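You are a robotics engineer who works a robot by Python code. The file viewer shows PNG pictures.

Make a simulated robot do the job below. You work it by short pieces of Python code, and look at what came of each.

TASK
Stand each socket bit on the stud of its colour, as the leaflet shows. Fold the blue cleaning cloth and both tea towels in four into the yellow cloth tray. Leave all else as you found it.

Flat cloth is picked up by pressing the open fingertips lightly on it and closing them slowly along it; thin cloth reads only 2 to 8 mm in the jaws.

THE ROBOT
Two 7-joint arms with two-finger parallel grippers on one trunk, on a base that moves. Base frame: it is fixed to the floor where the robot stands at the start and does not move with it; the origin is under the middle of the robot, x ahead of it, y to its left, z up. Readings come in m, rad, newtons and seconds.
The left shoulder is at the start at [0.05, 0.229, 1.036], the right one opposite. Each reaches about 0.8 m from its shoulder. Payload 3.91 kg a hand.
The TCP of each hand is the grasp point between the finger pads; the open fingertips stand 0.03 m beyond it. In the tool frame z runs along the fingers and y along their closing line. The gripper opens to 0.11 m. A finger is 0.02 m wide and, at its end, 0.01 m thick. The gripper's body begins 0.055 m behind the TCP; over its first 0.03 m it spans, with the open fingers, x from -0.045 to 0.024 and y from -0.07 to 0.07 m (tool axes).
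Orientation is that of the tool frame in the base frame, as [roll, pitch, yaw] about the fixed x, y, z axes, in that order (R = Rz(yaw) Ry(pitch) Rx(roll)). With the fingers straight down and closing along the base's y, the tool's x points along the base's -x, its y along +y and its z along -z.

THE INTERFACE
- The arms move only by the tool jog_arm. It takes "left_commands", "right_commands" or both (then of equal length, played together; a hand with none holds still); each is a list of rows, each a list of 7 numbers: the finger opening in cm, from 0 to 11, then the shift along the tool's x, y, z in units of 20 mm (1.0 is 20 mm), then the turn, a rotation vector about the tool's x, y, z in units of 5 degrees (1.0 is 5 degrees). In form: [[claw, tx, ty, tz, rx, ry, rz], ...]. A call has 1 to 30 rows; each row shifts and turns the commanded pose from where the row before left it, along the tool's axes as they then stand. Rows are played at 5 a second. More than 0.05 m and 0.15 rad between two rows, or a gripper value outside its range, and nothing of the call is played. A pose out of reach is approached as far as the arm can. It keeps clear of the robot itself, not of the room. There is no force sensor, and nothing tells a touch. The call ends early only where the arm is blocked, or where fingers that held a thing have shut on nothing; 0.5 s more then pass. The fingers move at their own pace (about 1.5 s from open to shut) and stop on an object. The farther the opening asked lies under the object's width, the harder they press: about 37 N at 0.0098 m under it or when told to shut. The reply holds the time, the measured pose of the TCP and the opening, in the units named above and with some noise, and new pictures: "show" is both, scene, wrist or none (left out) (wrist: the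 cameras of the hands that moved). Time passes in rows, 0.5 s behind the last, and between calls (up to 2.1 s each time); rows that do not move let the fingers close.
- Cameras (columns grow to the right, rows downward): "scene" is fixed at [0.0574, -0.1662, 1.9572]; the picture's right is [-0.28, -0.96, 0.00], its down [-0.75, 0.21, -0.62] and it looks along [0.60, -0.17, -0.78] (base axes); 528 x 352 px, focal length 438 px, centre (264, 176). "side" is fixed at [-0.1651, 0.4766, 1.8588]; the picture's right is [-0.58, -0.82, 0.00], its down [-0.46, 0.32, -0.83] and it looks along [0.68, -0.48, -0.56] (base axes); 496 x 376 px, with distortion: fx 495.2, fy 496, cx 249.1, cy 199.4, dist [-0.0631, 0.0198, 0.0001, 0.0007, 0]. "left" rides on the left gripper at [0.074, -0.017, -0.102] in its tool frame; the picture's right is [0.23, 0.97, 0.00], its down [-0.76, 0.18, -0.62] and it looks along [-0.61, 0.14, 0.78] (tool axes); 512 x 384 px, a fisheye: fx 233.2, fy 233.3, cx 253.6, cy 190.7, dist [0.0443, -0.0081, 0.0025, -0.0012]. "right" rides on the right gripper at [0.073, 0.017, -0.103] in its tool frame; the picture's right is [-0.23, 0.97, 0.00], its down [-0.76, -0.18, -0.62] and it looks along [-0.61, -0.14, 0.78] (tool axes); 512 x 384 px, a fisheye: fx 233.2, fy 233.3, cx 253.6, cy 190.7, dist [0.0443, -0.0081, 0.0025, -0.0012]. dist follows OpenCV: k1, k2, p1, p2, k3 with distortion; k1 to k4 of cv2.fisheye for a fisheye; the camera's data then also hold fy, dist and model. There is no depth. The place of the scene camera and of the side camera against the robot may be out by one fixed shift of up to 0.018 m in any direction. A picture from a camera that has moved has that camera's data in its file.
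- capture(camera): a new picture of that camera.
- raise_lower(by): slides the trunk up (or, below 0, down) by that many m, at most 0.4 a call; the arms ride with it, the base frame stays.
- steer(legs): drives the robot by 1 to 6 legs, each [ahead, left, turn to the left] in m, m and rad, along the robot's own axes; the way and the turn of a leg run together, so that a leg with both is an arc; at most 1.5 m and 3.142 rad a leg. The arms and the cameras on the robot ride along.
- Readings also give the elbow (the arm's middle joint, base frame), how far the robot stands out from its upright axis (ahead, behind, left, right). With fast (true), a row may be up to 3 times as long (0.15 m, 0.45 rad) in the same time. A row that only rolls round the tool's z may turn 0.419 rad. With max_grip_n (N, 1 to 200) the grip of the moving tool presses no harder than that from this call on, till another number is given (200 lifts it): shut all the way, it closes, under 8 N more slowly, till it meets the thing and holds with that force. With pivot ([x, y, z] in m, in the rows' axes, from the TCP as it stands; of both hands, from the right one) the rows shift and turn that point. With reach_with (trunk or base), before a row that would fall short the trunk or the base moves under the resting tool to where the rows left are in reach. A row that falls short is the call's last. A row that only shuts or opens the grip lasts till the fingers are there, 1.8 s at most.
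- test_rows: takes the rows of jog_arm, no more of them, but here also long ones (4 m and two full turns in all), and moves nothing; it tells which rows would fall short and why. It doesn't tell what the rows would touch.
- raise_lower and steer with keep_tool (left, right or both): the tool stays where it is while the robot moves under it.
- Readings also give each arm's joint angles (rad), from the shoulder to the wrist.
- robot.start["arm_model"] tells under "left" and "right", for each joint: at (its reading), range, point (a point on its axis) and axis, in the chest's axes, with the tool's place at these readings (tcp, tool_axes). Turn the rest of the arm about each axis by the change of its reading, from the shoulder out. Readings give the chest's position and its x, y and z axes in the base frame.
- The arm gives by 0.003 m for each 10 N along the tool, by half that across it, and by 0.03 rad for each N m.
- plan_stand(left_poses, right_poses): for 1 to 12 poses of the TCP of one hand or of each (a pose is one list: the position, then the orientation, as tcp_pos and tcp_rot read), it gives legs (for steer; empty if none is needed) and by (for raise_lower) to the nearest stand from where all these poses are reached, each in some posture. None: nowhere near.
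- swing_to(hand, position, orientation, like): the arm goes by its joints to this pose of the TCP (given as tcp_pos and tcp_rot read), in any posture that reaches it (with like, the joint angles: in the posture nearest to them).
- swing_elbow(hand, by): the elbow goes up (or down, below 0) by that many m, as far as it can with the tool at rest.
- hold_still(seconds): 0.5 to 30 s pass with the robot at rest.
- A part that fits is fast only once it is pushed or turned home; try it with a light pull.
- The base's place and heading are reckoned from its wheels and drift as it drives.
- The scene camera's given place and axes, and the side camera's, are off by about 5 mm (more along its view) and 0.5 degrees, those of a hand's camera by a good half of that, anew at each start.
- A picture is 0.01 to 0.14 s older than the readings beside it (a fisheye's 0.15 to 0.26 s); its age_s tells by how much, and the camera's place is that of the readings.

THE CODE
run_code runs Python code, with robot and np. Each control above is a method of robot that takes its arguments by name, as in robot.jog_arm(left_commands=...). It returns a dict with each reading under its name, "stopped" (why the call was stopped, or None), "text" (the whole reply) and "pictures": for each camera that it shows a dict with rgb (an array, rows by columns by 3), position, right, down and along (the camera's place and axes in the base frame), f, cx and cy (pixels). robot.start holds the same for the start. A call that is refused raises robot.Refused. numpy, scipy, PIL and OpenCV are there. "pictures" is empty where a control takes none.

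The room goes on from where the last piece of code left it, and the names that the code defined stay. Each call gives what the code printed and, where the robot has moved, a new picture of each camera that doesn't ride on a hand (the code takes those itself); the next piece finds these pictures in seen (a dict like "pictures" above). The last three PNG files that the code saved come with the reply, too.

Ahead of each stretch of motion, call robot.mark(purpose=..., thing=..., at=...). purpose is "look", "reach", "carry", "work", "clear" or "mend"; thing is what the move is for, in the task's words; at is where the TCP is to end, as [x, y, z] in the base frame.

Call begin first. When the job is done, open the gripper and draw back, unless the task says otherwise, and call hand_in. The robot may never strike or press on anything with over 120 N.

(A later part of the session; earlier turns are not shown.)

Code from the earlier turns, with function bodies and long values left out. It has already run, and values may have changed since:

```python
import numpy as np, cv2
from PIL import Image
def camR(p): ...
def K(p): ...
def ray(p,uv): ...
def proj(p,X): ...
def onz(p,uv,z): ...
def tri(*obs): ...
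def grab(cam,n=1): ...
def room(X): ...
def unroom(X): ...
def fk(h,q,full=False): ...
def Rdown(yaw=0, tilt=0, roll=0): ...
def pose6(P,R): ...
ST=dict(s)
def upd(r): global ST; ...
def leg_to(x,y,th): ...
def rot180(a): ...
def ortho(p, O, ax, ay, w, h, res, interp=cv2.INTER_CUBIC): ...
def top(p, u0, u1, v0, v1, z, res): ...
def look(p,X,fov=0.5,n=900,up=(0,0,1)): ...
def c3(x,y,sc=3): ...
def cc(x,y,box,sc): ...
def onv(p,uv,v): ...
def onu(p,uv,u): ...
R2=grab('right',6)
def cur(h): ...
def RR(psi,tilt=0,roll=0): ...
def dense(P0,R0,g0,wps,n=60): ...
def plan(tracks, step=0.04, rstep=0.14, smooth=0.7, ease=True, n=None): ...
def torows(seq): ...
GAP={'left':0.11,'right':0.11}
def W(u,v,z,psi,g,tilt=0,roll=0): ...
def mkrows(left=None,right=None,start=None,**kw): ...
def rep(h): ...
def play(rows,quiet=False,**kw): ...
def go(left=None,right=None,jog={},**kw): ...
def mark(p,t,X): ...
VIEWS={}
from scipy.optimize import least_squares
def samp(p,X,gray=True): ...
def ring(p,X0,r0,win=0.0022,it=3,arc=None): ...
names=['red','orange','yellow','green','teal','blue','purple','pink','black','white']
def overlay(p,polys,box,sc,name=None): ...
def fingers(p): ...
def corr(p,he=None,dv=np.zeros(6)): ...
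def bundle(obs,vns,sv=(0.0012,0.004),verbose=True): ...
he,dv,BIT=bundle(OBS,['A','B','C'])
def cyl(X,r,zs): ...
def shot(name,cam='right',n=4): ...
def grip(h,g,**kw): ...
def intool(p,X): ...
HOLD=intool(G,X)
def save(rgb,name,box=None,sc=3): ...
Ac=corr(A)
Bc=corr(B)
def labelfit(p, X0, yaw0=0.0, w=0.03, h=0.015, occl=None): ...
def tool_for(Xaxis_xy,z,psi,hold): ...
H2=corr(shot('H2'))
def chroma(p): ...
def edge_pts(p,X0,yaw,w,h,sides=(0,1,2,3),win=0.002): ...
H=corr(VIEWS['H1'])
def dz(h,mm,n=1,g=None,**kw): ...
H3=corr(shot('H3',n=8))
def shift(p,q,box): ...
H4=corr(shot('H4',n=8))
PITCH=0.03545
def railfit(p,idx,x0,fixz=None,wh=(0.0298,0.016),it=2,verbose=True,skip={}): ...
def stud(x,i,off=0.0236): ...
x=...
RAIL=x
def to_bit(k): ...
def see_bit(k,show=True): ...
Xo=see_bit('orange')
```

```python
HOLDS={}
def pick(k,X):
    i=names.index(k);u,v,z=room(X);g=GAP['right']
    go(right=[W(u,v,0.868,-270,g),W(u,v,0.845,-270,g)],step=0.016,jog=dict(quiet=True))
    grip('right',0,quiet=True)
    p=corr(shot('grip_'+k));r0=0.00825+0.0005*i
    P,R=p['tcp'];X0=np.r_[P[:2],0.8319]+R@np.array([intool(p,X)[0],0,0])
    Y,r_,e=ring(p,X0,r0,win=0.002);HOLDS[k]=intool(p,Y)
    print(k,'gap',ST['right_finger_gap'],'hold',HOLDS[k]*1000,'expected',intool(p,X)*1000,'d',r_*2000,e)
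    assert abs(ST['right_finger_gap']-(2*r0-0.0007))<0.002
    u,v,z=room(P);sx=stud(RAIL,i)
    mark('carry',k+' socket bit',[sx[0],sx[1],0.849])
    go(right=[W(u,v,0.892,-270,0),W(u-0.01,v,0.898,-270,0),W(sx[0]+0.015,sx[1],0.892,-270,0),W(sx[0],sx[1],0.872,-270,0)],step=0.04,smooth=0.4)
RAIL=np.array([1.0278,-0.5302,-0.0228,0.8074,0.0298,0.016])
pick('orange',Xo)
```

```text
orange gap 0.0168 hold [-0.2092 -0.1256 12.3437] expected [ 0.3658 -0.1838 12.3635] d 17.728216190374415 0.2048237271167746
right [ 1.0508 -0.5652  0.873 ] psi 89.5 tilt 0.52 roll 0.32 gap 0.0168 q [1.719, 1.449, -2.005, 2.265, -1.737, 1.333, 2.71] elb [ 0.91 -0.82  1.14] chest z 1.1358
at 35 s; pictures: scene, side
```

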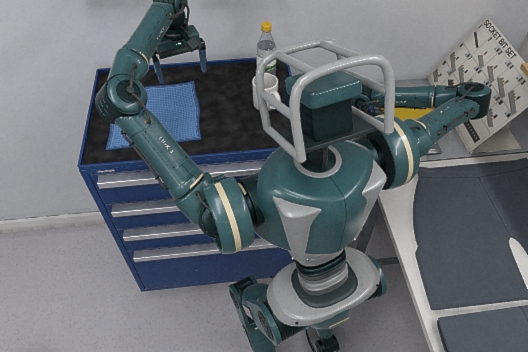

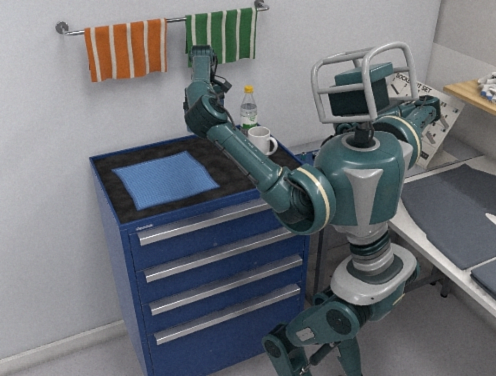

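```python
def see_stud(k):
    global RAIL
    i=names.index(k);p=corr(shot('hov_'+k));r0=0.00825+0.0005*i
    x=railfit(p,list(range(i,min(i+3,10))),RAIL,fixz=True,skip={i:(0,2)})
    sx=stud(x,i);P,R=p['tcp'];T=P+R@HOLDS[k]
    Y,r_,e=ring(p,T,r0,win=0.0015);h2=intool(p,Y)
    print('stud',sx,'pred',stud(RAIL,i),'bit',room(T),'hold again',h2*1000,r_*2000,e)
    q=dict(p);q['rgb']=p['rgb']*1.6;pol=cyl(T,r0,[T[2]])
    for j in range(i,min(i+3,10)):
        pol+=[(c,(255,255,0)) for c,_ in cyl(unroom(stud(x,j)),0.0045,[x[3]])+cyl(unroom(stud(x,j)),0.0024,[x[3]+0.007])]
    overlay(q,pol,(180,10,330,200),5,'a.png')
    return x
xr=see_stud('orange')
```

```text
rail u 1.0287 v -0.5309 yaw -1.35 z 0.8074 w 30.17 h 16.00 n 67 med 0.14
stud [ 1.0514 -0.5669  0.8074] pred [ 1.0506 -0.5662  0.8074] bit [ 1.0514 -0.5653  0.8608] hold again [-0.1569 -0.2516 12.3427] 17.672008845954384 0.2768561964165497
at 35 s; pictures: a.png
```

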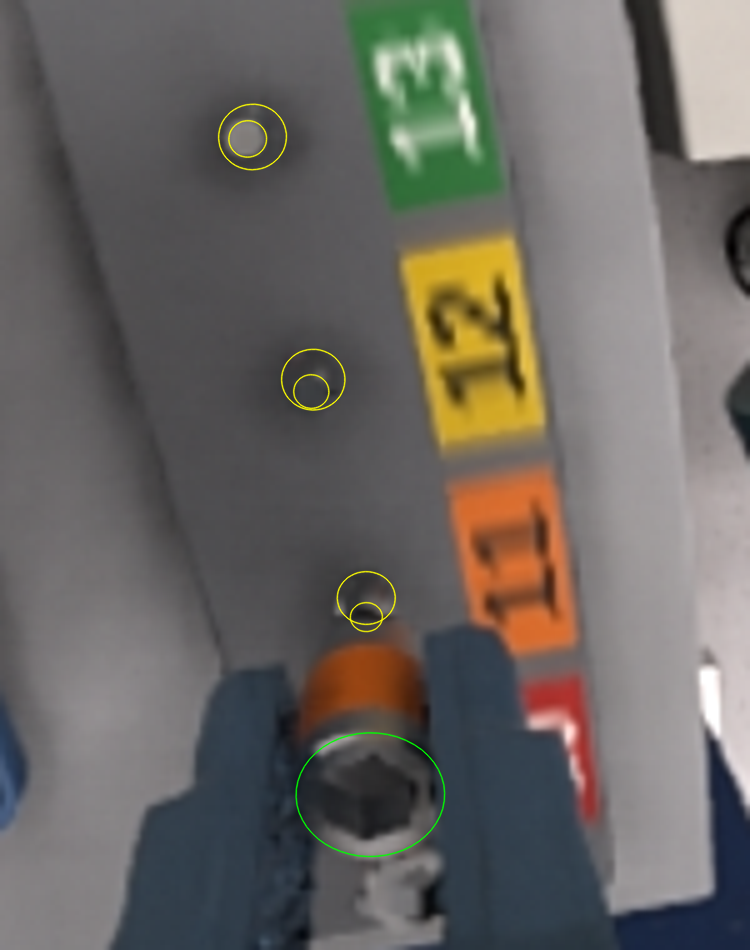

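```python
def seat(k,x):
    global RAIL
    i=names.index(k);sx=stud(x,i);hd=HOLDS[k];zs=0.8070+hd[2]+0.030
    P,R=tool_for(unroom(sx),zs,-270,hd)
    mark('carry',k+' socket bit',room(P))
    go(right=[(P+[0,0,0.013],R,0),(P+[0,0,-0.0035],R,0)],step=0.008,smooth=0.4)
    z=ST['right_tcp_pos'][2];print('seat error mm',(z-zs)*1000,'side',room(np.array(ST['right_tcp_pos'])+[0.0006,-0.0007,0]-P)[:2]*1000)
    RAIL=np.array(x);return z-zs<0.0015
def release(k):
    i=names.index(k);u,v,z=room(cur('right')[0]);mark('clear',k+' socket bit',[u,v,0.895])
    grip('right',0.0165+0.001*i+0.0115)
if seat('orange',xr):
    release('orange');to_bit('yellow')
```

```text
right [ 1.0505 -0.5667  0.8499] psi 90.1 tilt -0.23 roll -0.21 gap 0.0168 q [1.658, 1.426, -2.035, 2.246, -1.808, 1.272, 2.723] elb [ 0.92 -0.82  1.13] chest z 1.1362
seat error mm 0.5562883253902307 side [-0.0488 -0.2412]
right [ 1.0501 -0.5664  0.8465] psi 90.1 tilt -0.23 roll -0.09 gap 0.0288 q [1.651, 1.422, -2.039, 2.244, -1.815, 1.265, 2.726] elb [ 0.92 -0.82  1.13] chest z 1.1356
right [ 1.2191 -0.6615  0.8775] psi 90.2 tilt -0.00 roll 0.09 gap 0.0288 q [1.731, 1.26, -1.997, 1.508, -1.501, 1.306, 2.096] elb [ 0.96 -0.79  1.15] chest z 1.1357
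at 39 s; pictures: scene, side
```

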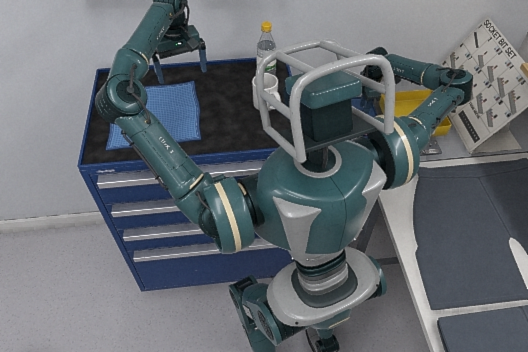

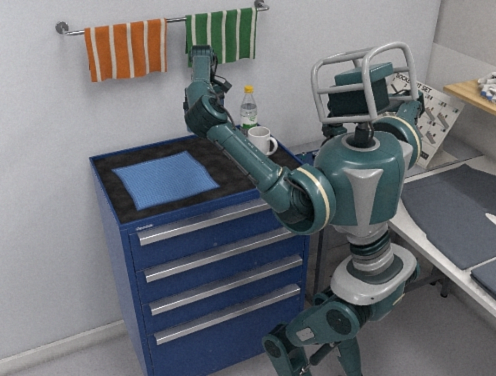

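```python
if GAP['right']>0.02: Xo=see_bit('yellow')
```

```text
yellow [ 1.2185 -0.6622  0.8319] was [ 1.2183 -0.6618  0.8319] d 18.742199915599393 0.11713034886086857
at 39 s; pictures: a.png
```

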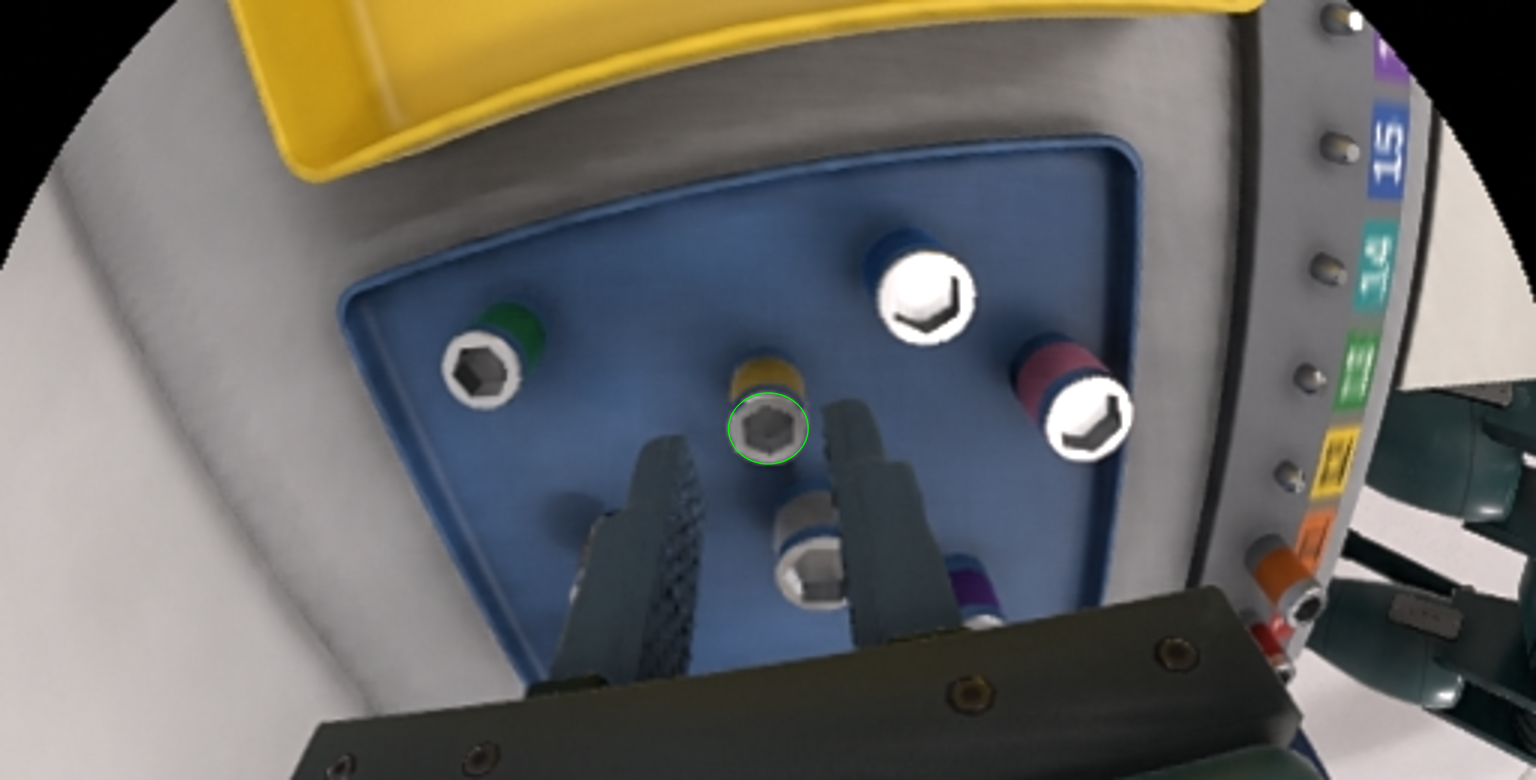

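```python
pick('yellow',Xo)
```

```text
yellow gap 0.0178 hold [-0.3492 -0.1984 13.0347] expected [ 0.2    0.007 13.051] d 18.820355439048463 0.1531031258072978
right [ 1.0491 -0.6028  0.8728] psi 90.2 tilt 0.52 roll -0.03 gap 0.0175 q [1.766, 1.585, -2.039, 2.257, -1.744, 1.354, 2.559] elb [ 0.87 -0.84  1.13] chest z 1.1348
at 42 s; pictures: scene, side
```

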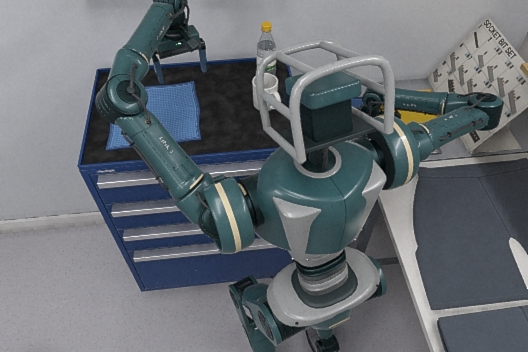

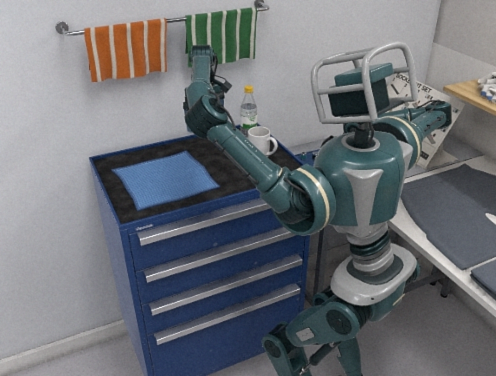

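```python
xr=see_stud('yellow')
```

```text
rail u 1.0285 v -0.5314 yaw -1.26 z 0.8074 w 29.80 h 16.00 n 58 med 0.04
stud [ 1.0505 -0.6028  0.8074] pred [ 1.0506 -0.6023  0.8074] bit [ 1.0502 -0.6029  0.8599] hold again [-0.1189 -0.2017 13.0328] 18.691056110632466 0.19449251660464106
at 42 s; pictures: a.png
```

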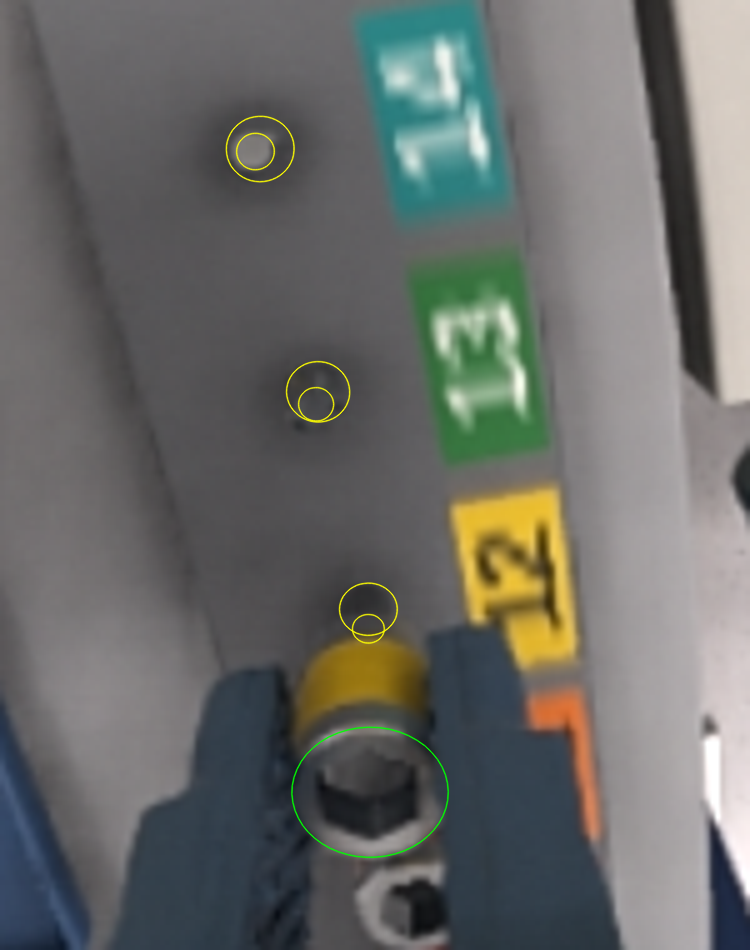

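```python
for n_,o in {'front-left top':[(Ac,c3(748,503)),(Bc,c3(1018,522))],'back-left top':[(Bc,c3(1178,44)),(corr(VIEWS['pick_yellow']),c3(312,182))],'front-right':[(Bc,c3(1318,577)),(corr(R2),c3(158,266))],'back-right':[(Bc,c3(1494,236)),(corr(R2),c3(208,452))]}.items():
    X,e=tri(*o);print(n_,room(X),e)
if seat('yellow',xr):
    release('yellow');to_bit('green')
```

```text
front-left top [ 1.1    -0.7482  0.8455] [array([ 0.1, -0.6]), array([0.7, 0.5])]
back-left top [ 1.2919 -0.7494  0.8484] [array([-1.1,  0.5]), array([-2. , -0.4])]
front-right [ 1.0953 -0.9293  0.8498] [array([-0.3, -0.1]), array([-0.1,  0.1])]
back-right [ 1.2851 -0.9259  0.8584] [array([0.4, 0. ]), array([ 0.1, -0.1])]
right [ 1.0496 -0.6026  0.8512] psi 89.8 tilt -0.11 roll -0.09 gap 0.0175 q [1.709, 1.552, -2.07, 2.232, -1.798, 1.288, 2.587] elb [ 0.88 -0.84  1.13] chest z 1.1351
seat error mm 1.165273029713254 side [-0.041  -0.0586]
right [ 1.0495 -0.6026  0.846 ] psi 89.8 tilt -0.11 roll -0.09 gap 0.0305 q [1.702, 1.546, -2.077, 2.231, -1.808, 1.274, 2.592] elb [ 0.88 -0.83  1.13] chest z 1.1347
right [ 1.2806 -0.6932  0.8781] psi 89.8 tilt -0.17 roll 0.09 gap 0.0305 q [1.676, 1.096, -1.988, 1.117, -1.382, 1.306, 1.859] elb [ 1.   -0.76  1.14] chest z 1.1352
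at 47 s; pictures: scene, side
```

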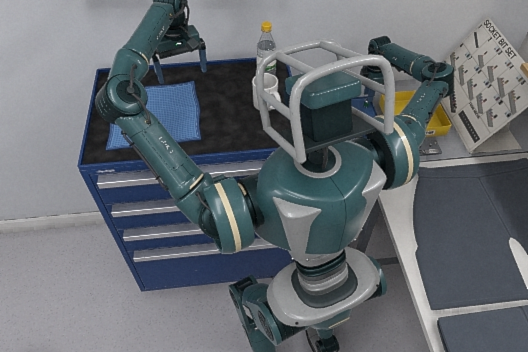

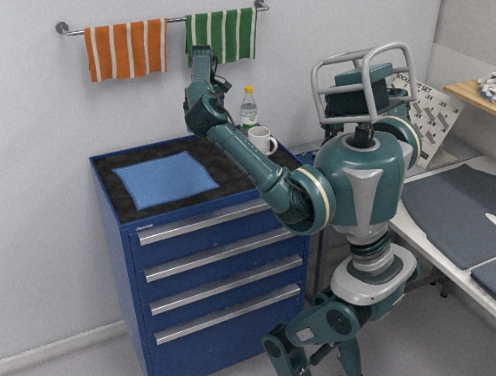

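```python
if GAP['right']>0.02: Xo=see_bit('green')
```

```text
green [ 1.2811 -0.6934  0.8319] was [ 1.2803 -0.6941  0.8319] d 19.648798296386214 0.14558022926962985
at 47 s; pictures: a.png
```

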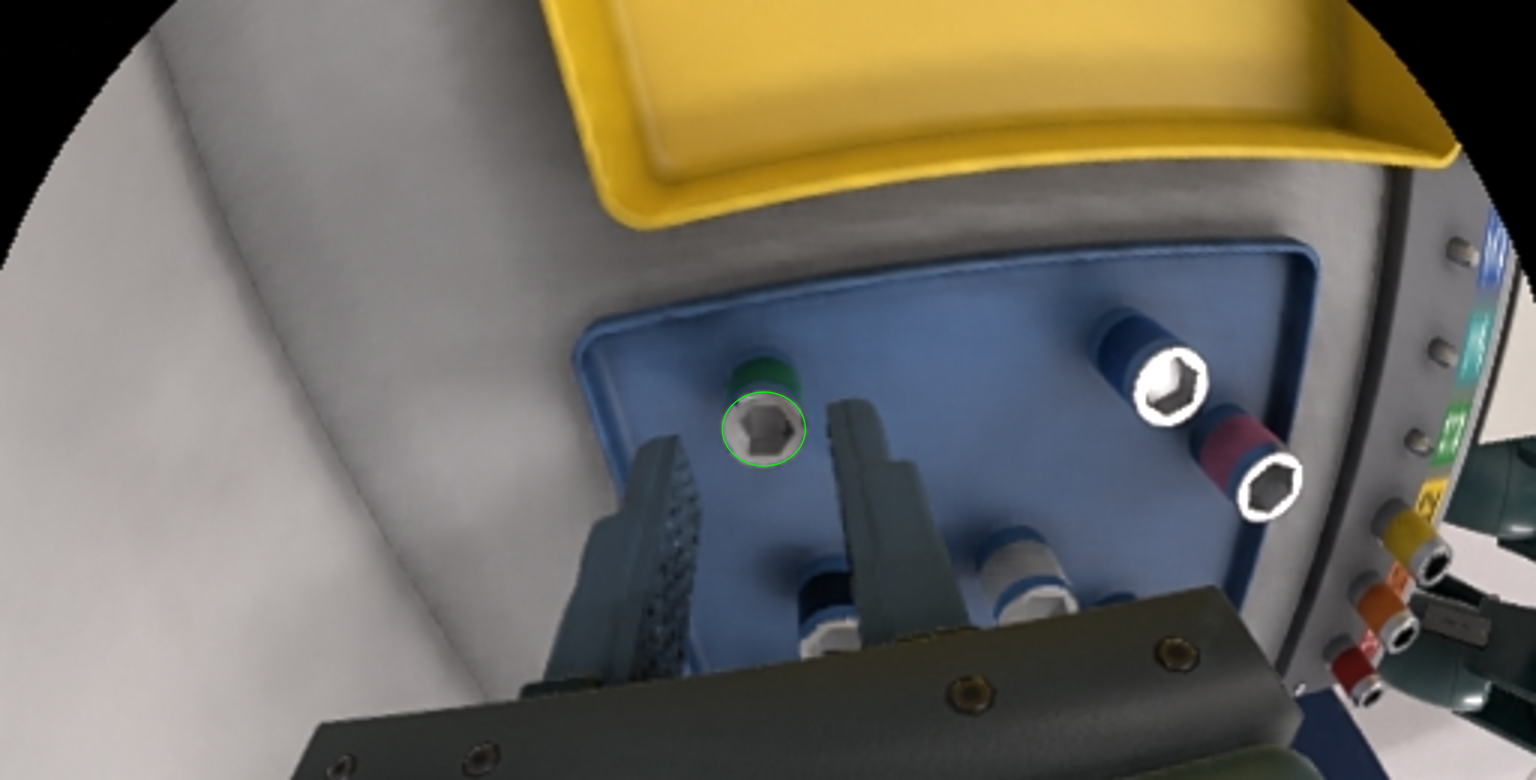

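```python
def pick(k,X):
    i=names.index(k);u,v,z=room(X);g=GAP['right']
    go(right=[W(u,v,0.868,-270,g),W(u,v,0.845,-270,g)],step=0.016,jog=dict(quiet=True))
    grip('right',0,quiet=True)
    p=corr(shot('grip_'+k));r0=0.00825+0.0005*i
    P,R=p['tcp'];X0=np.r_[P[:2],0.8319]+R@np.array([intool(p,X)[0],0,0])
    Y,r_,e=ring(p,X0,r0,win=0.002);HOLDS[k]=intool(p,Y)
    print(k,'gap',ST['right_finger_gap'],'hold',HOLDS[k]*1000,'expected',intool(p,X)*1000,'d',r_*2000,e)
    assert abs(ST['right_finger_gap']-(2*r0-0.0007))<0.002
    u,v,z=room(P);sx=stud(RAIL,i);zc=0.898 if i<5 else 0.918
    mark('carry',k+' socket bit',[sx[0],sx[1],0.849])
    go(right=[W(u,v,zc-0.006,-270,0),W(u-0.01,v,zc,-270,0),W(sx[0]+0.012,sx[1]+(0.005 if i>4 else 0),zc-0.004,-270,0),W(sx[0],sx[1],0.872,-270,0)],step=0.04,smooth=0.4)
def to_bit(k):
    i=names.index(k);u,v,z=room(cur('right')[0]);b=room(BIT[k]);g=0.0165+0.001*i+0.0115;zc=0.90 if i<6 else 0.91
    mark('reach',k+' socket bit',[b[0],b[1],0.845])
    go(right=[W(u,v,zc-0.007,-270,GAP['right']),W(u+0.01,v+0.003,zc,-270,GAP['right']),W(b[0]-0.015,b[1],zc-0.005,-270,g),W(b[0],b[1],0.878,-270,g)],step=0.04,smooth=0.4)
pick('green',Xo)
```

```text
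green gap 0.019 hold [-0.5757 -0.147  12.1445] expected [-0.9818  0.2874 12.1609] d 19.504354297668467 0.2139528667868157
right [ 1.0489 -0.6372  0.8738] psi 90.1 tilt 0.23 roll 0.21 gap 0.0187 q [1.81, 1.691, -2.059, 2.227, -1.744, 1.389, 2.426] elb [ 0.84 -0.85  1.12] chest z 1.135
at 51 s; pictures: scene, side
```

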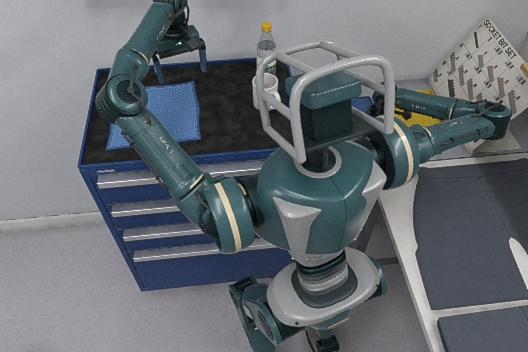

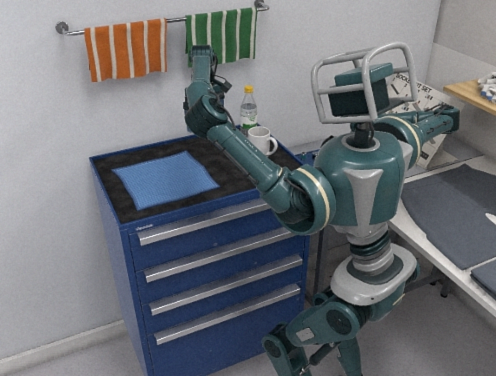

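```python
xr=see_stud('green')
```

```text
rail u 1.0289 v -0.5322 yaw -1.37 z 0.8074 w 29.80 h 16.00 n 41 med 0.04
stud [ 1.0499 -0.6391  0.8074] pred [ 1.0497 -0.6382  0.8074] bit [ 1.0497 -0.6373  0.8614] hold again [-0.5021 -0.7323 12.143 ] 19.08511075367099 0.2711888934216802
at 51 s; pictures: a.png
```

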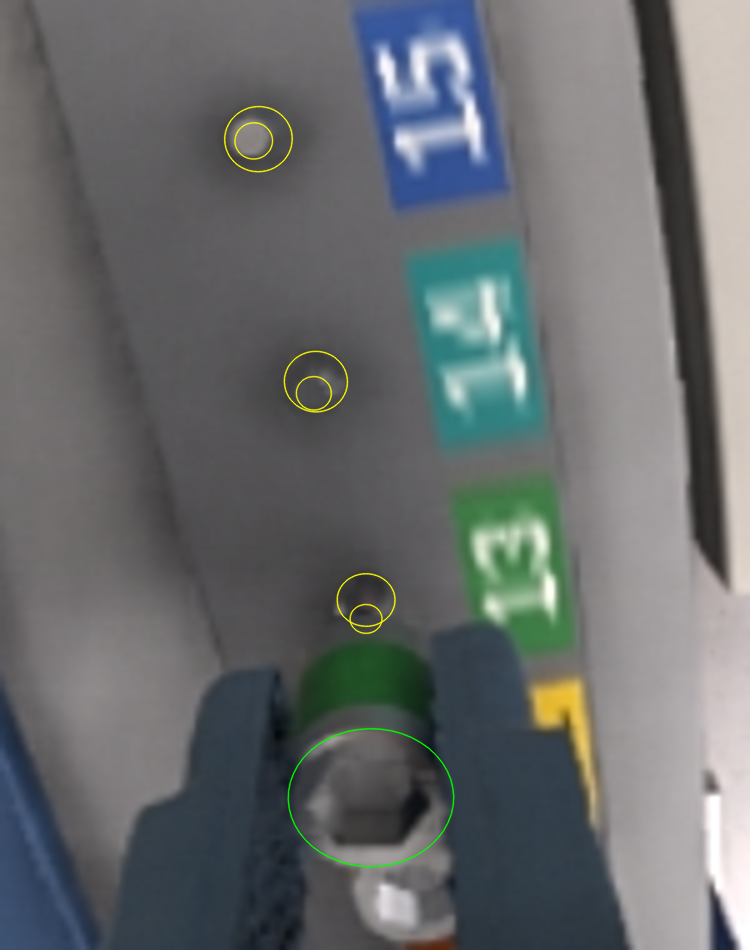

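```python
pg=corr(VIEWS['pick_green']);py=corr(VIEWS['pick_yellow']);po=corr(VIEWS['pick_orange'])
for k in('blue','pink','white'):
    o=[]
    for p in(po,py,pg):
        X,r_,e=ring(p,BIT[k],0.00825+0.0005*names.index(k),win=0.003,it=4);o.append((p,proj(p,X)))
    X,e=tri(*o);print(k,room(X),e)
PITCH=0.036
x=railfit(py,[2,3,4,5],[1.0285,-0.529,-0.0228,0.805,0.03,0.016]);
q=dict(pg);q['rgb']=pg['rgb']*1.7
xg=railfit(pg,[3,4,5],[1.0285,-0.529,-0.0228,0.805,0.03,0.016])
pol=[]
for j in range(3): pol+=cyl(unroom(stud(xg,j)),0.00825+0.0005*j,[xg[3],xg[3]+0.03])
for j in range(3,6): pol+=[(c,(255,255,0)) for c,_ in cyl(unroom(stud(xg,j)),0.0045,[xg[3]])+cyl(unroom(stud(xg,j)),0.0024,[xg[3]+0.008])]
a=overlay(q,pol,(425,100,505,245),9);b=overlay(q,[],(425,100,505,245),9);Image.fromarray(np.hstack([a,b])).save('a.png')
PITCH=0.03545
```

```text
blue [ 1.1775 -0.6853  0.8299] [array([0.5, 0.2]), array([-0. ,  0.5]), array([-0.5, -0.7])]
pink [ 1.1386 -0.6475  0.8294] [array([0.5, 0.3]), array([-0. ,  0.6]), array([-0.4, -0.8])]
white [ 1.2136 -0.613   0.8288] [array([ 0.2, -0.1]), array([0.1, 0.5]), array([-0.3, -0.3])]
rail u 1.0303 v -0.5299 yaw -1.59 z 0.8052 w 29.82 h 16.00 n 77 med 0.04
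rail u 1.0329 v -0.5305 yaw -1.38 z 0.8075 w 29.80 h 16.00 n 11 med 0.24
at 51 s; pictures: a.png
```

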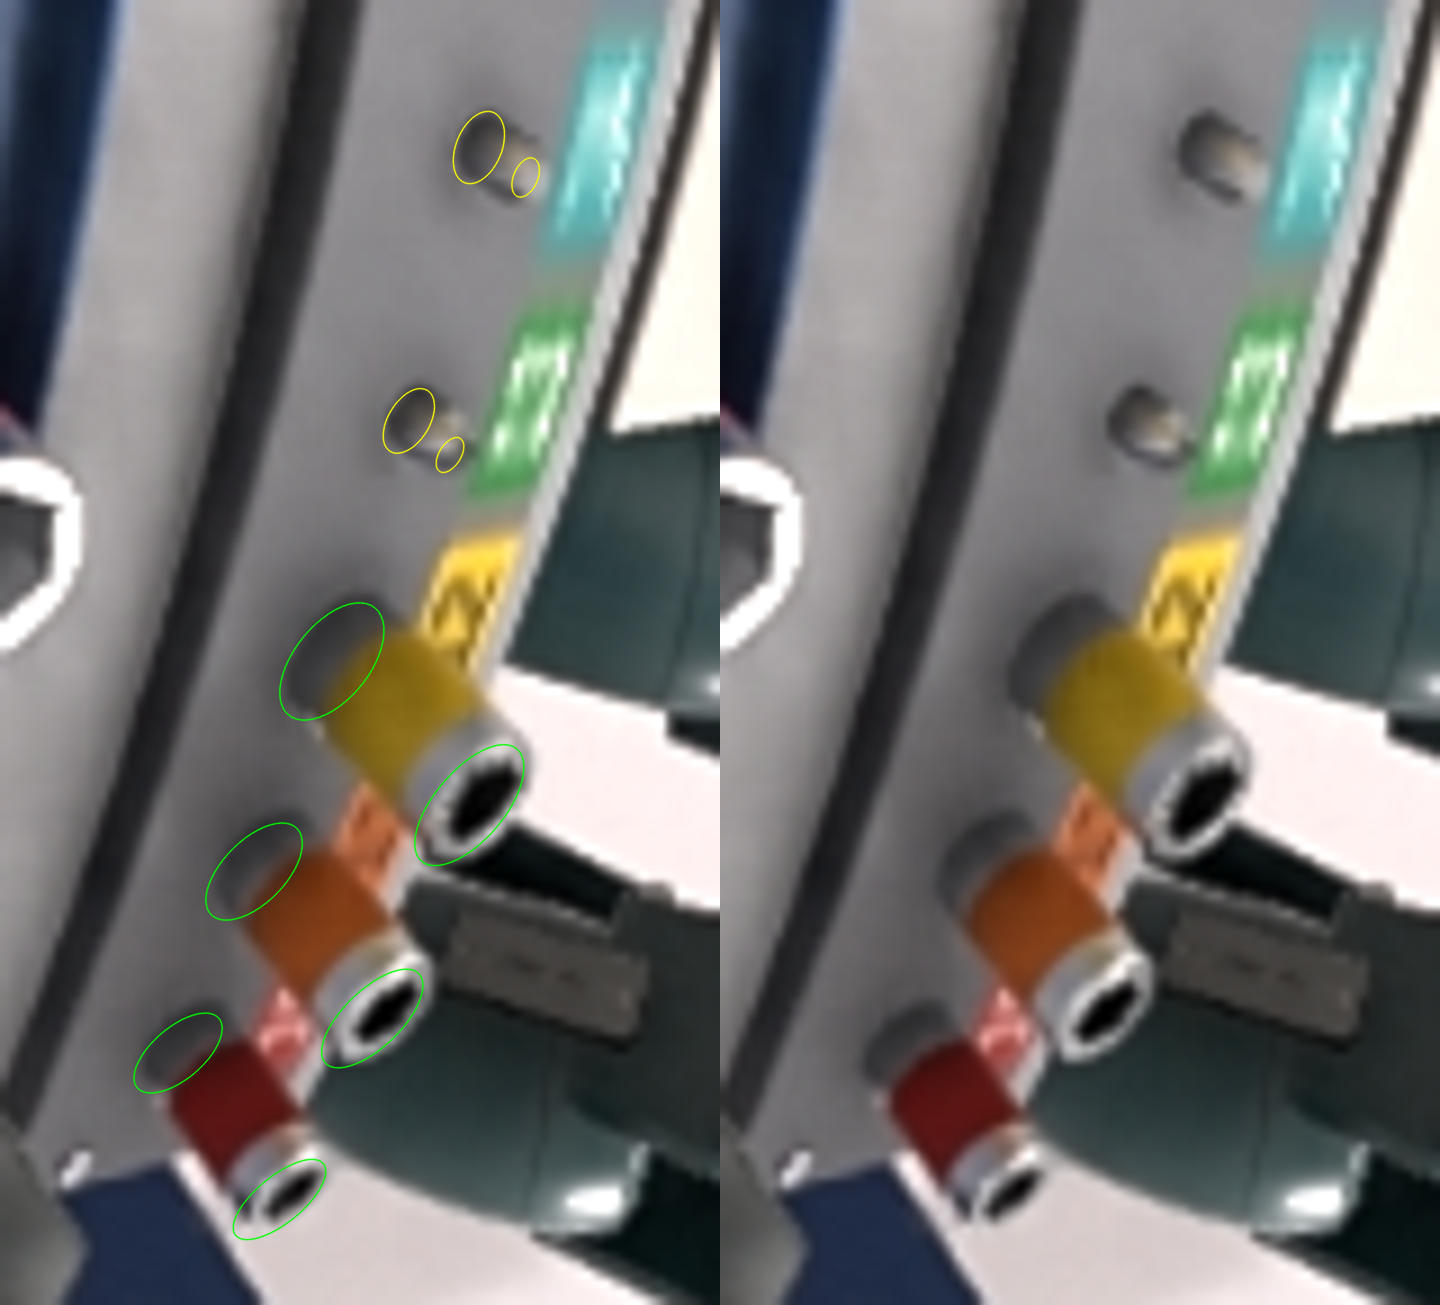

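```python
def seat(k,x):
    global RAIL
    i=names.index(k);sx=stud(x,i);hd=HOLDS[k];zs=0.8076+hd[2]+0.030
    P,R=tool_for(unroom(sx),zs,-270,hd)
    mark('carry',k+' socket bit',room(P))
    go(right=[(P+[0,0,0.013],R,0),(P+[0,0,-0.0035],R,0)],step=0.008,smooth=0.4)
    z=ST['right_tcp_pos'][2];print('seat error mm',(z-zs)*1000,'side',room(np.array(ST['right_tcp_pos'])+[0.0006,-0.0007,0]-P)[:2]*1000)
    RAIL=np.array(x);RAIL[1]-=0.0006;return z-zs<0.0018
if seat('green',xr):
    release('green');to_bit('teal')
```

```text
right [ 1.0495 -0.6386  0.8499] psi 89.7 tilt -0.29 roll 0.09 gap 0.0187 q [1.754, 1.66, -2.1, 2.197, -1.794, 1.307, 2.449] elb [ 0.85 -0.85  1.12] chest z 1.1351
seat error mm 0.15547357542677886 side [0.4754 0.4706]
right [ 1.0495 -0.6386  0.8456] psi 89.7 tilt -0.40 roll 0.09 gap 0.0307 q [1.747, 1.655, -2.108, 2.196, -1.803, 1.295, 2.454] elb [ 0.85 -0.85  1.12] chest z 1.1347
right [ 1.2967 -0.5747  0.8795] psi 90.2 tilt 0.11 roll 0.09 gap 0.0307 q [1.667, 0.88, -1.981, 1.14, -1.367, 1.295, 2.086] elb [ 1.04 -0.7   1.15] chest z 1.1348
at 55 s; pictures: scene, side
```

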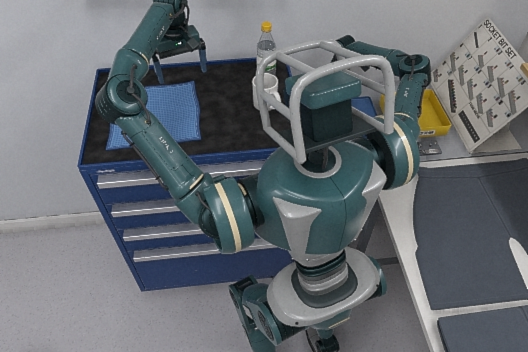

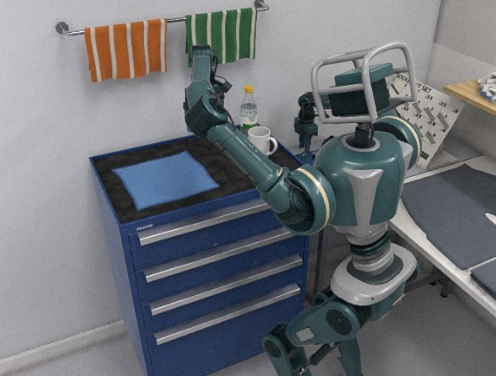

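```python
if GAP['right']>0.02: Xo=see_bit('teal')
```

```text
teal [ 1.2962 -0.5733  0.8319] was [ 1.2968 -0.5747  0.8319] d 21.048318385127374 0.09912980101776762
at 55 s; pictures: a.png
```

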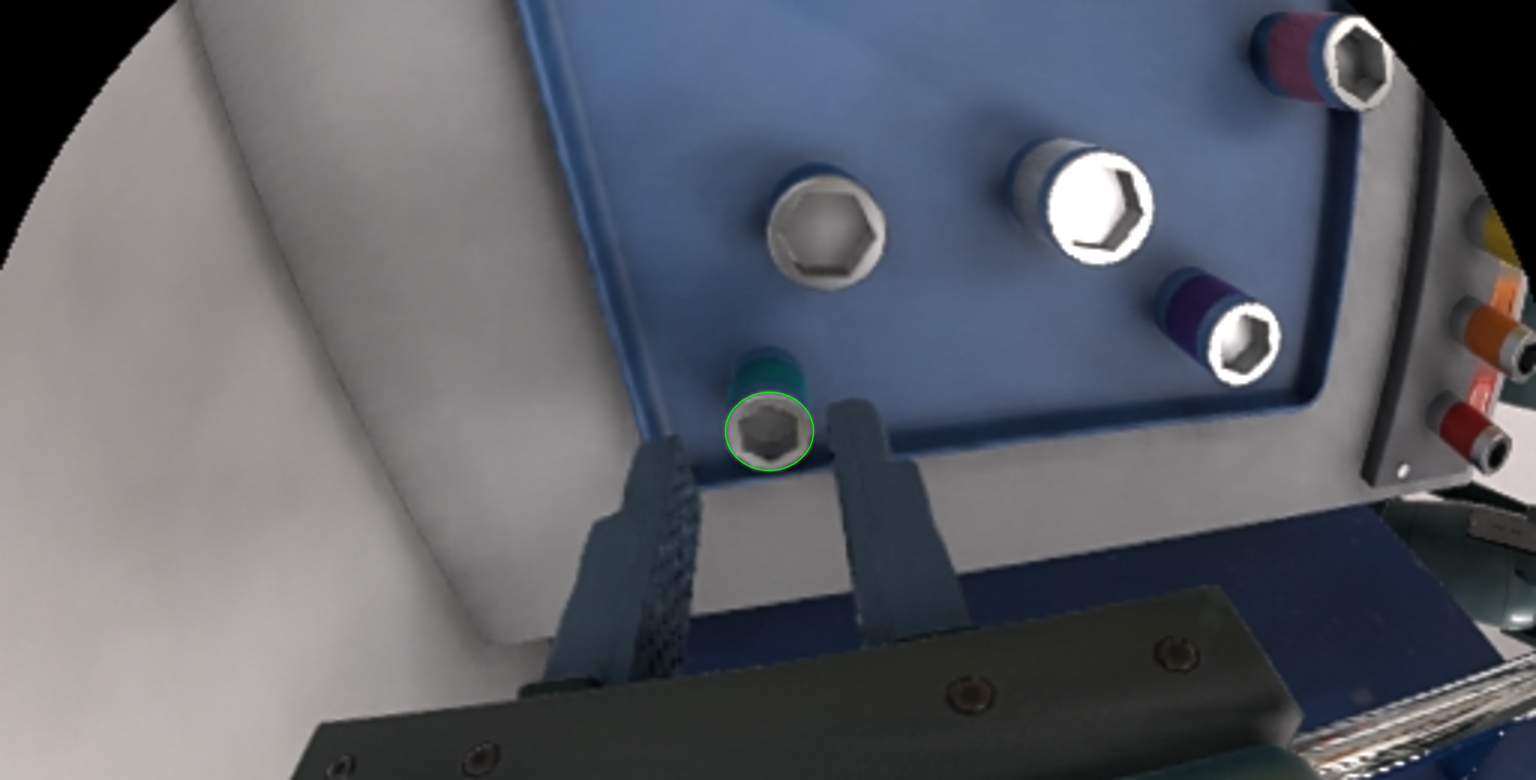

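```python
pick('teal',Xo)
```

```text
teal gap 0.0199 hold [ 0.3251 -0.3785 12.3699] expected [ 0.2715  0.2542 12.3836] d 20.68037039618349 0.1671162660630211
right [ 1.0479 -0.6757  0.8723] psi 90.2 tilt 0.17 roll 0.09 gap 0.0199 q [1.784, 1.792, -2.016, 2.178, -1.744, 1.403, 2.278] elb [ 0.81 -0.85  1.12] chest z 1.1348
at 59 s; pictures: scene, side
```

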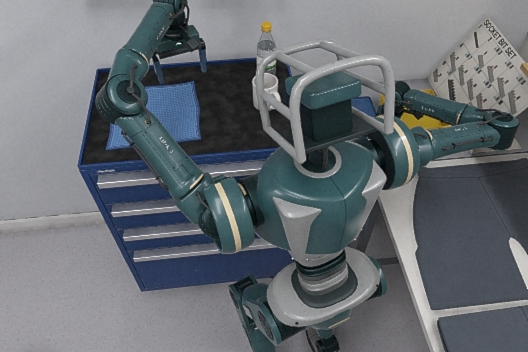

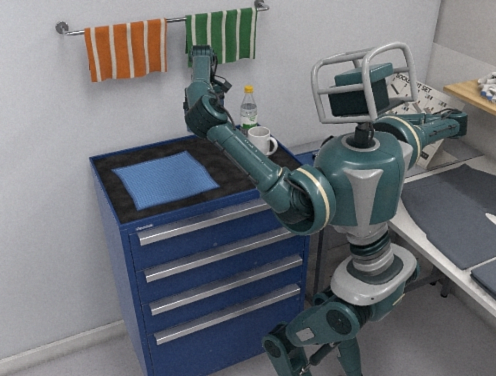

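```python
xr=see_stud('teal')
```

```text
rail u 1.0282 v -0.5333 yaw -1.32 z 0.8074 w 29.71 h 16.00 n 60 med 0.03
stud [ 1.0485 -0.6756  0.8074] pred [ 1.0491 -0.6751  0.8074] bit [ 1.0491 -0.6766  0.8599] hold again [ 0.2488 -0.2459 12.3702] 20.834297766196926 0.13338856704280522
at 59 s; pictures: a.png
```

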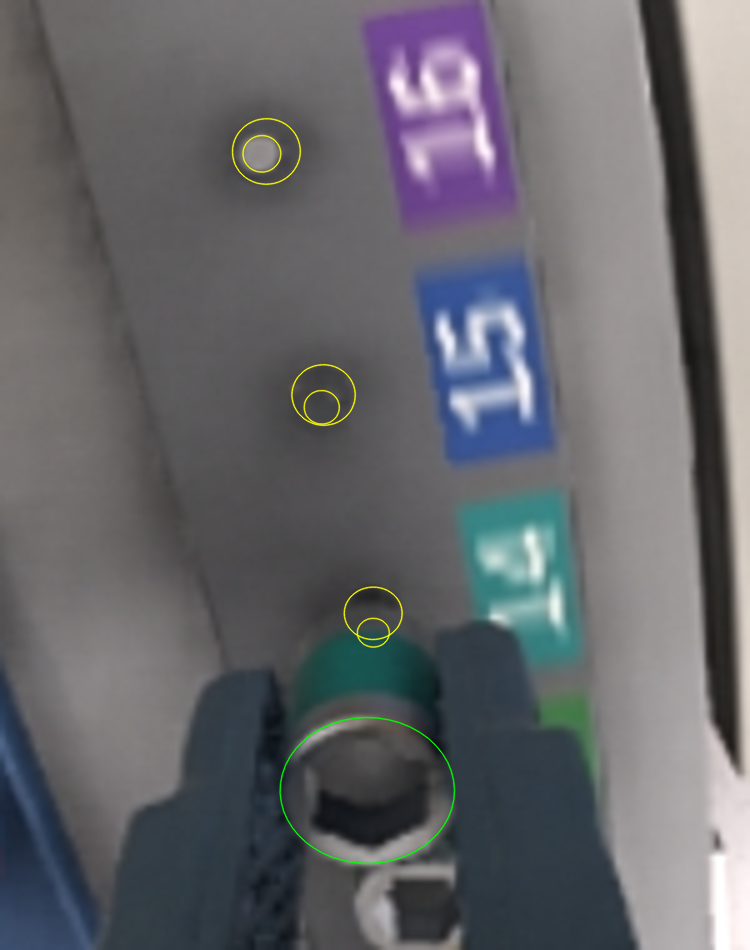

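```python
if seat('teal',xr):
    release('teal');to_bit('blue')
```

```text
right [ 1.0483 -0.6744  0.8498] psi 89.8 tilt 0.11 roll -0.09 gap 0.0199 q [1.82, 1.772, -2.136, 2.154, -1.792, 1.33, 2.299] elb [ 0.82 -0.85  1.12] chest z 1.1362
seat error mm -0.16993017790556397 side [0.8477 0.2864]
right [ 1.0483 -0.6743  0.8459] psi 89.8 tilt 0.11 roll 0.02 gap 0.0319 q [1.815, 1.768, -2.145, 2.152, -1.798, 1.319, 2.302] elb [ 0.82 -0.85  1.11] chest z 1.1358
right [ 1.1775 -0.6858  0.8787] psi 90.2 tilt -0.00 roll 0.09 gap 0.0319 q [1.766, 1.422, -2.002, 1.669, -1.564, 1.332, 2.107] elb [ 0.92 -0.82  1.14] chest z 1.136
at 62 s; pictures: scene, side
```

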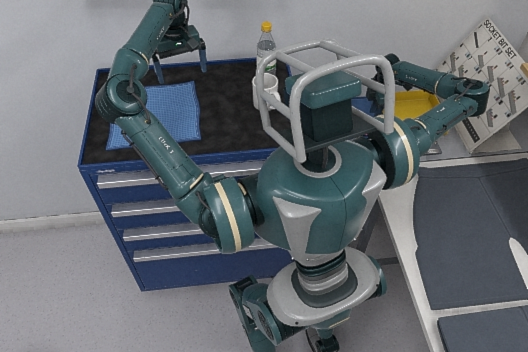

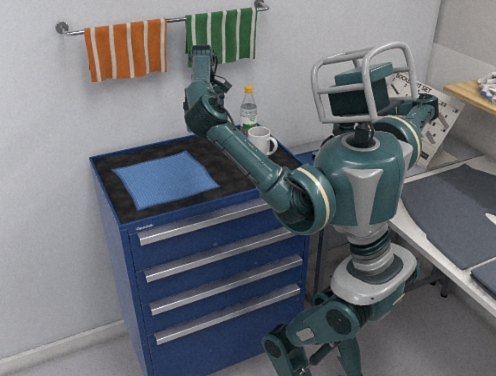

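```python
if GAP['right']>0.02: Xo=see_bit('blue')
```

```text
blue [ 1.1778 -0.6864  0.8319] was [ 1.1772 -0.6862  0.8319] d 21.816554884097194 0.11416895105128416
at 62 s; pictures: a.png
```

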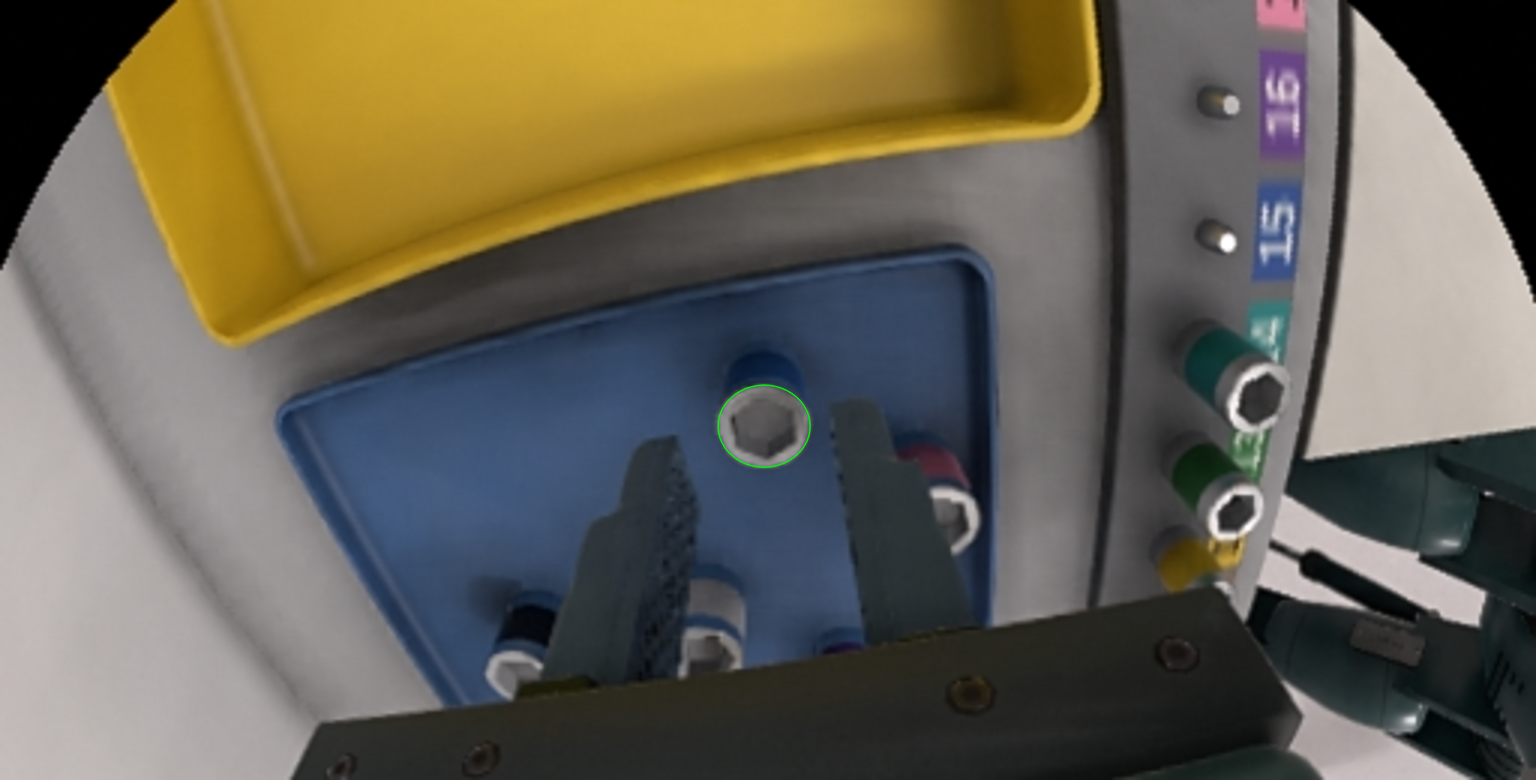

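```python
pick('blue',Xo)
```

```text
blue gap 0.0206 hold [-0.4397 -0.2749 12.7421] expected [-0.5099 -0.496  12.7563] d 21.753163844963424 0.15522346727001526
right [ 1.0472 -0.7116  0.8724] psi 90.2 tilt 0.11 roll -0.09 gap 0.0206 q [1.866, 1.885, -2.056, 2.121, -1.754, 1.443, 2.136] elb [ 0.79 -0.86  1.1 ] chest z 1.1355
at 66 s; pictures: scene, side
```

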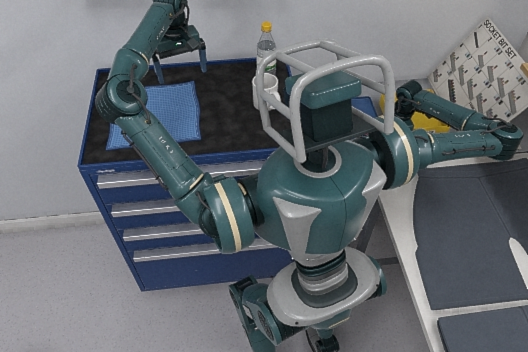

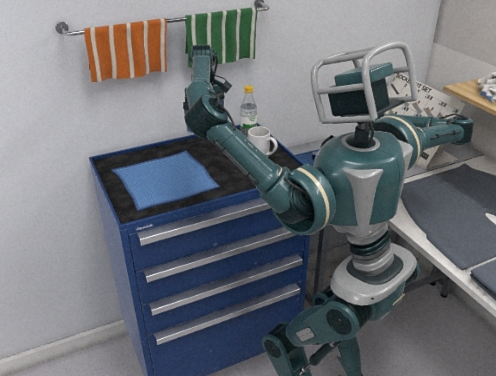

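```python
xr=see_stud('blue')
```

```text
rail u 1.0292 v -0.5341 yaw -1.32 z 0.8074 w 29.62 h 16.00 n 50 med 0.07
stud [ 1.0487 -0.7118  0.8074] pred [ 1.0477 -0.7117  0.8074] bit [ 1.0481 -0.7116  0.8598] hold again [-0.3942 -0.2779 12.7421] 21.64258524581136 0.15398894045153666
at 66 s; pictures: a.png
```

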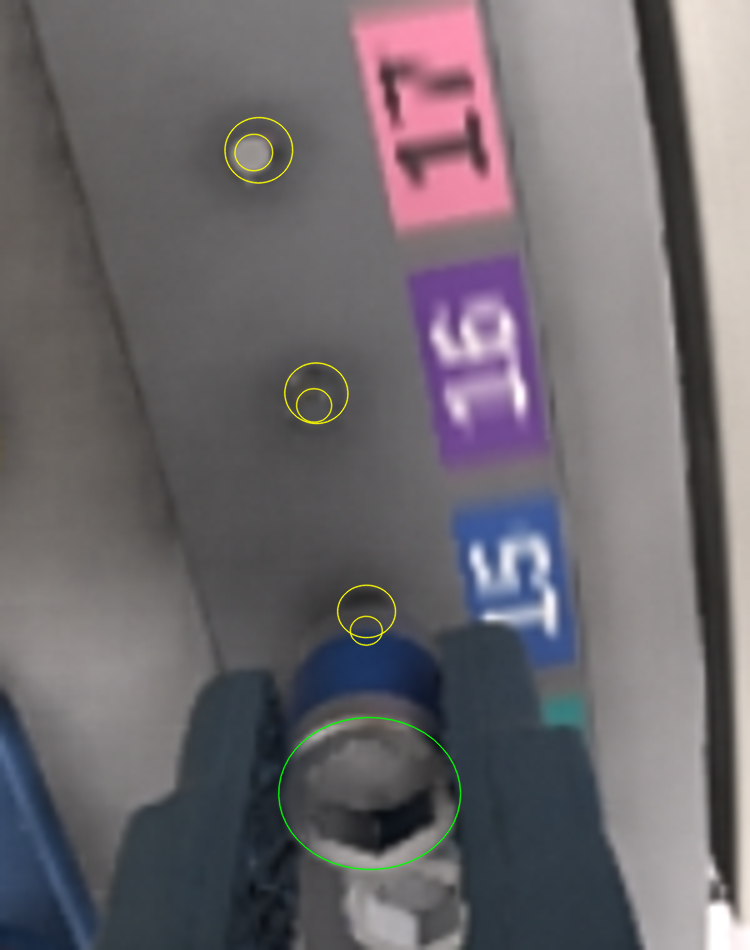

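```python
if seat('blue',xr):
    release('blue');to_bit('purple')
```

```text
right [ 1.0473 -0.7113  0.8504] psi 89.8 tilt -0.00 roll -0.09 gap 0.0206 q [1.827, 1.857, -2.11, 2.096, -1.784, 1.356, 2.155] elb [ 0.79 -0.86  1.11] chest z 1.1356
seat error mm 0.057903513009494034 side [-0.4328  0.4078]
right [ 1.0474 -0.7109  0.8462] psi 89.8 tilt -0.11 roll -0.09 gap 0.0326 q [1.824, 1.855, -2.119, 2.094, -1.789, 1.346, 2.159] elb [ 0.79 -0.86  1.11] chest z 1.1353
right [ 1.173  -0.5769  0.8775] psi 90.2 tilt -0.11 roll 0.09 gap 0.0326 q [1.817, 1.204, -2.089, 1.791, -1.546, 1.274, 2.428] elb [ 0.97 -0.78  1.15] chest z 1.134
at 70 s; pictures: scene, side
```

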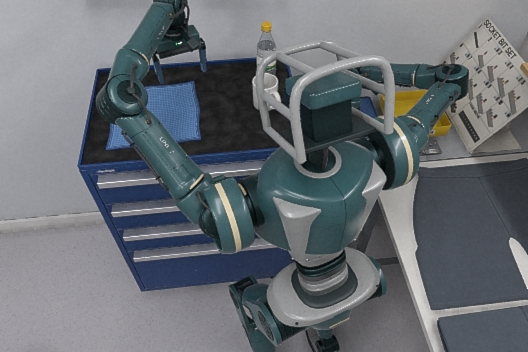

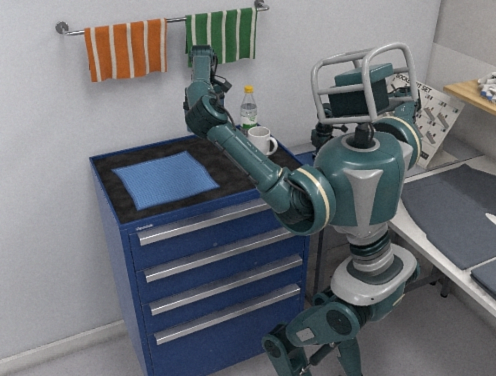

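```python
if GAP['right']>0.02: Xo=see_bit('purple')
```

```text
purple [ 1.175  -0.5786  0.8319] was [ 1.1724 -0.5772  0.8319] d 22.19593012426309 0.10902200434928944
at 70 s; pictures: a.png
```

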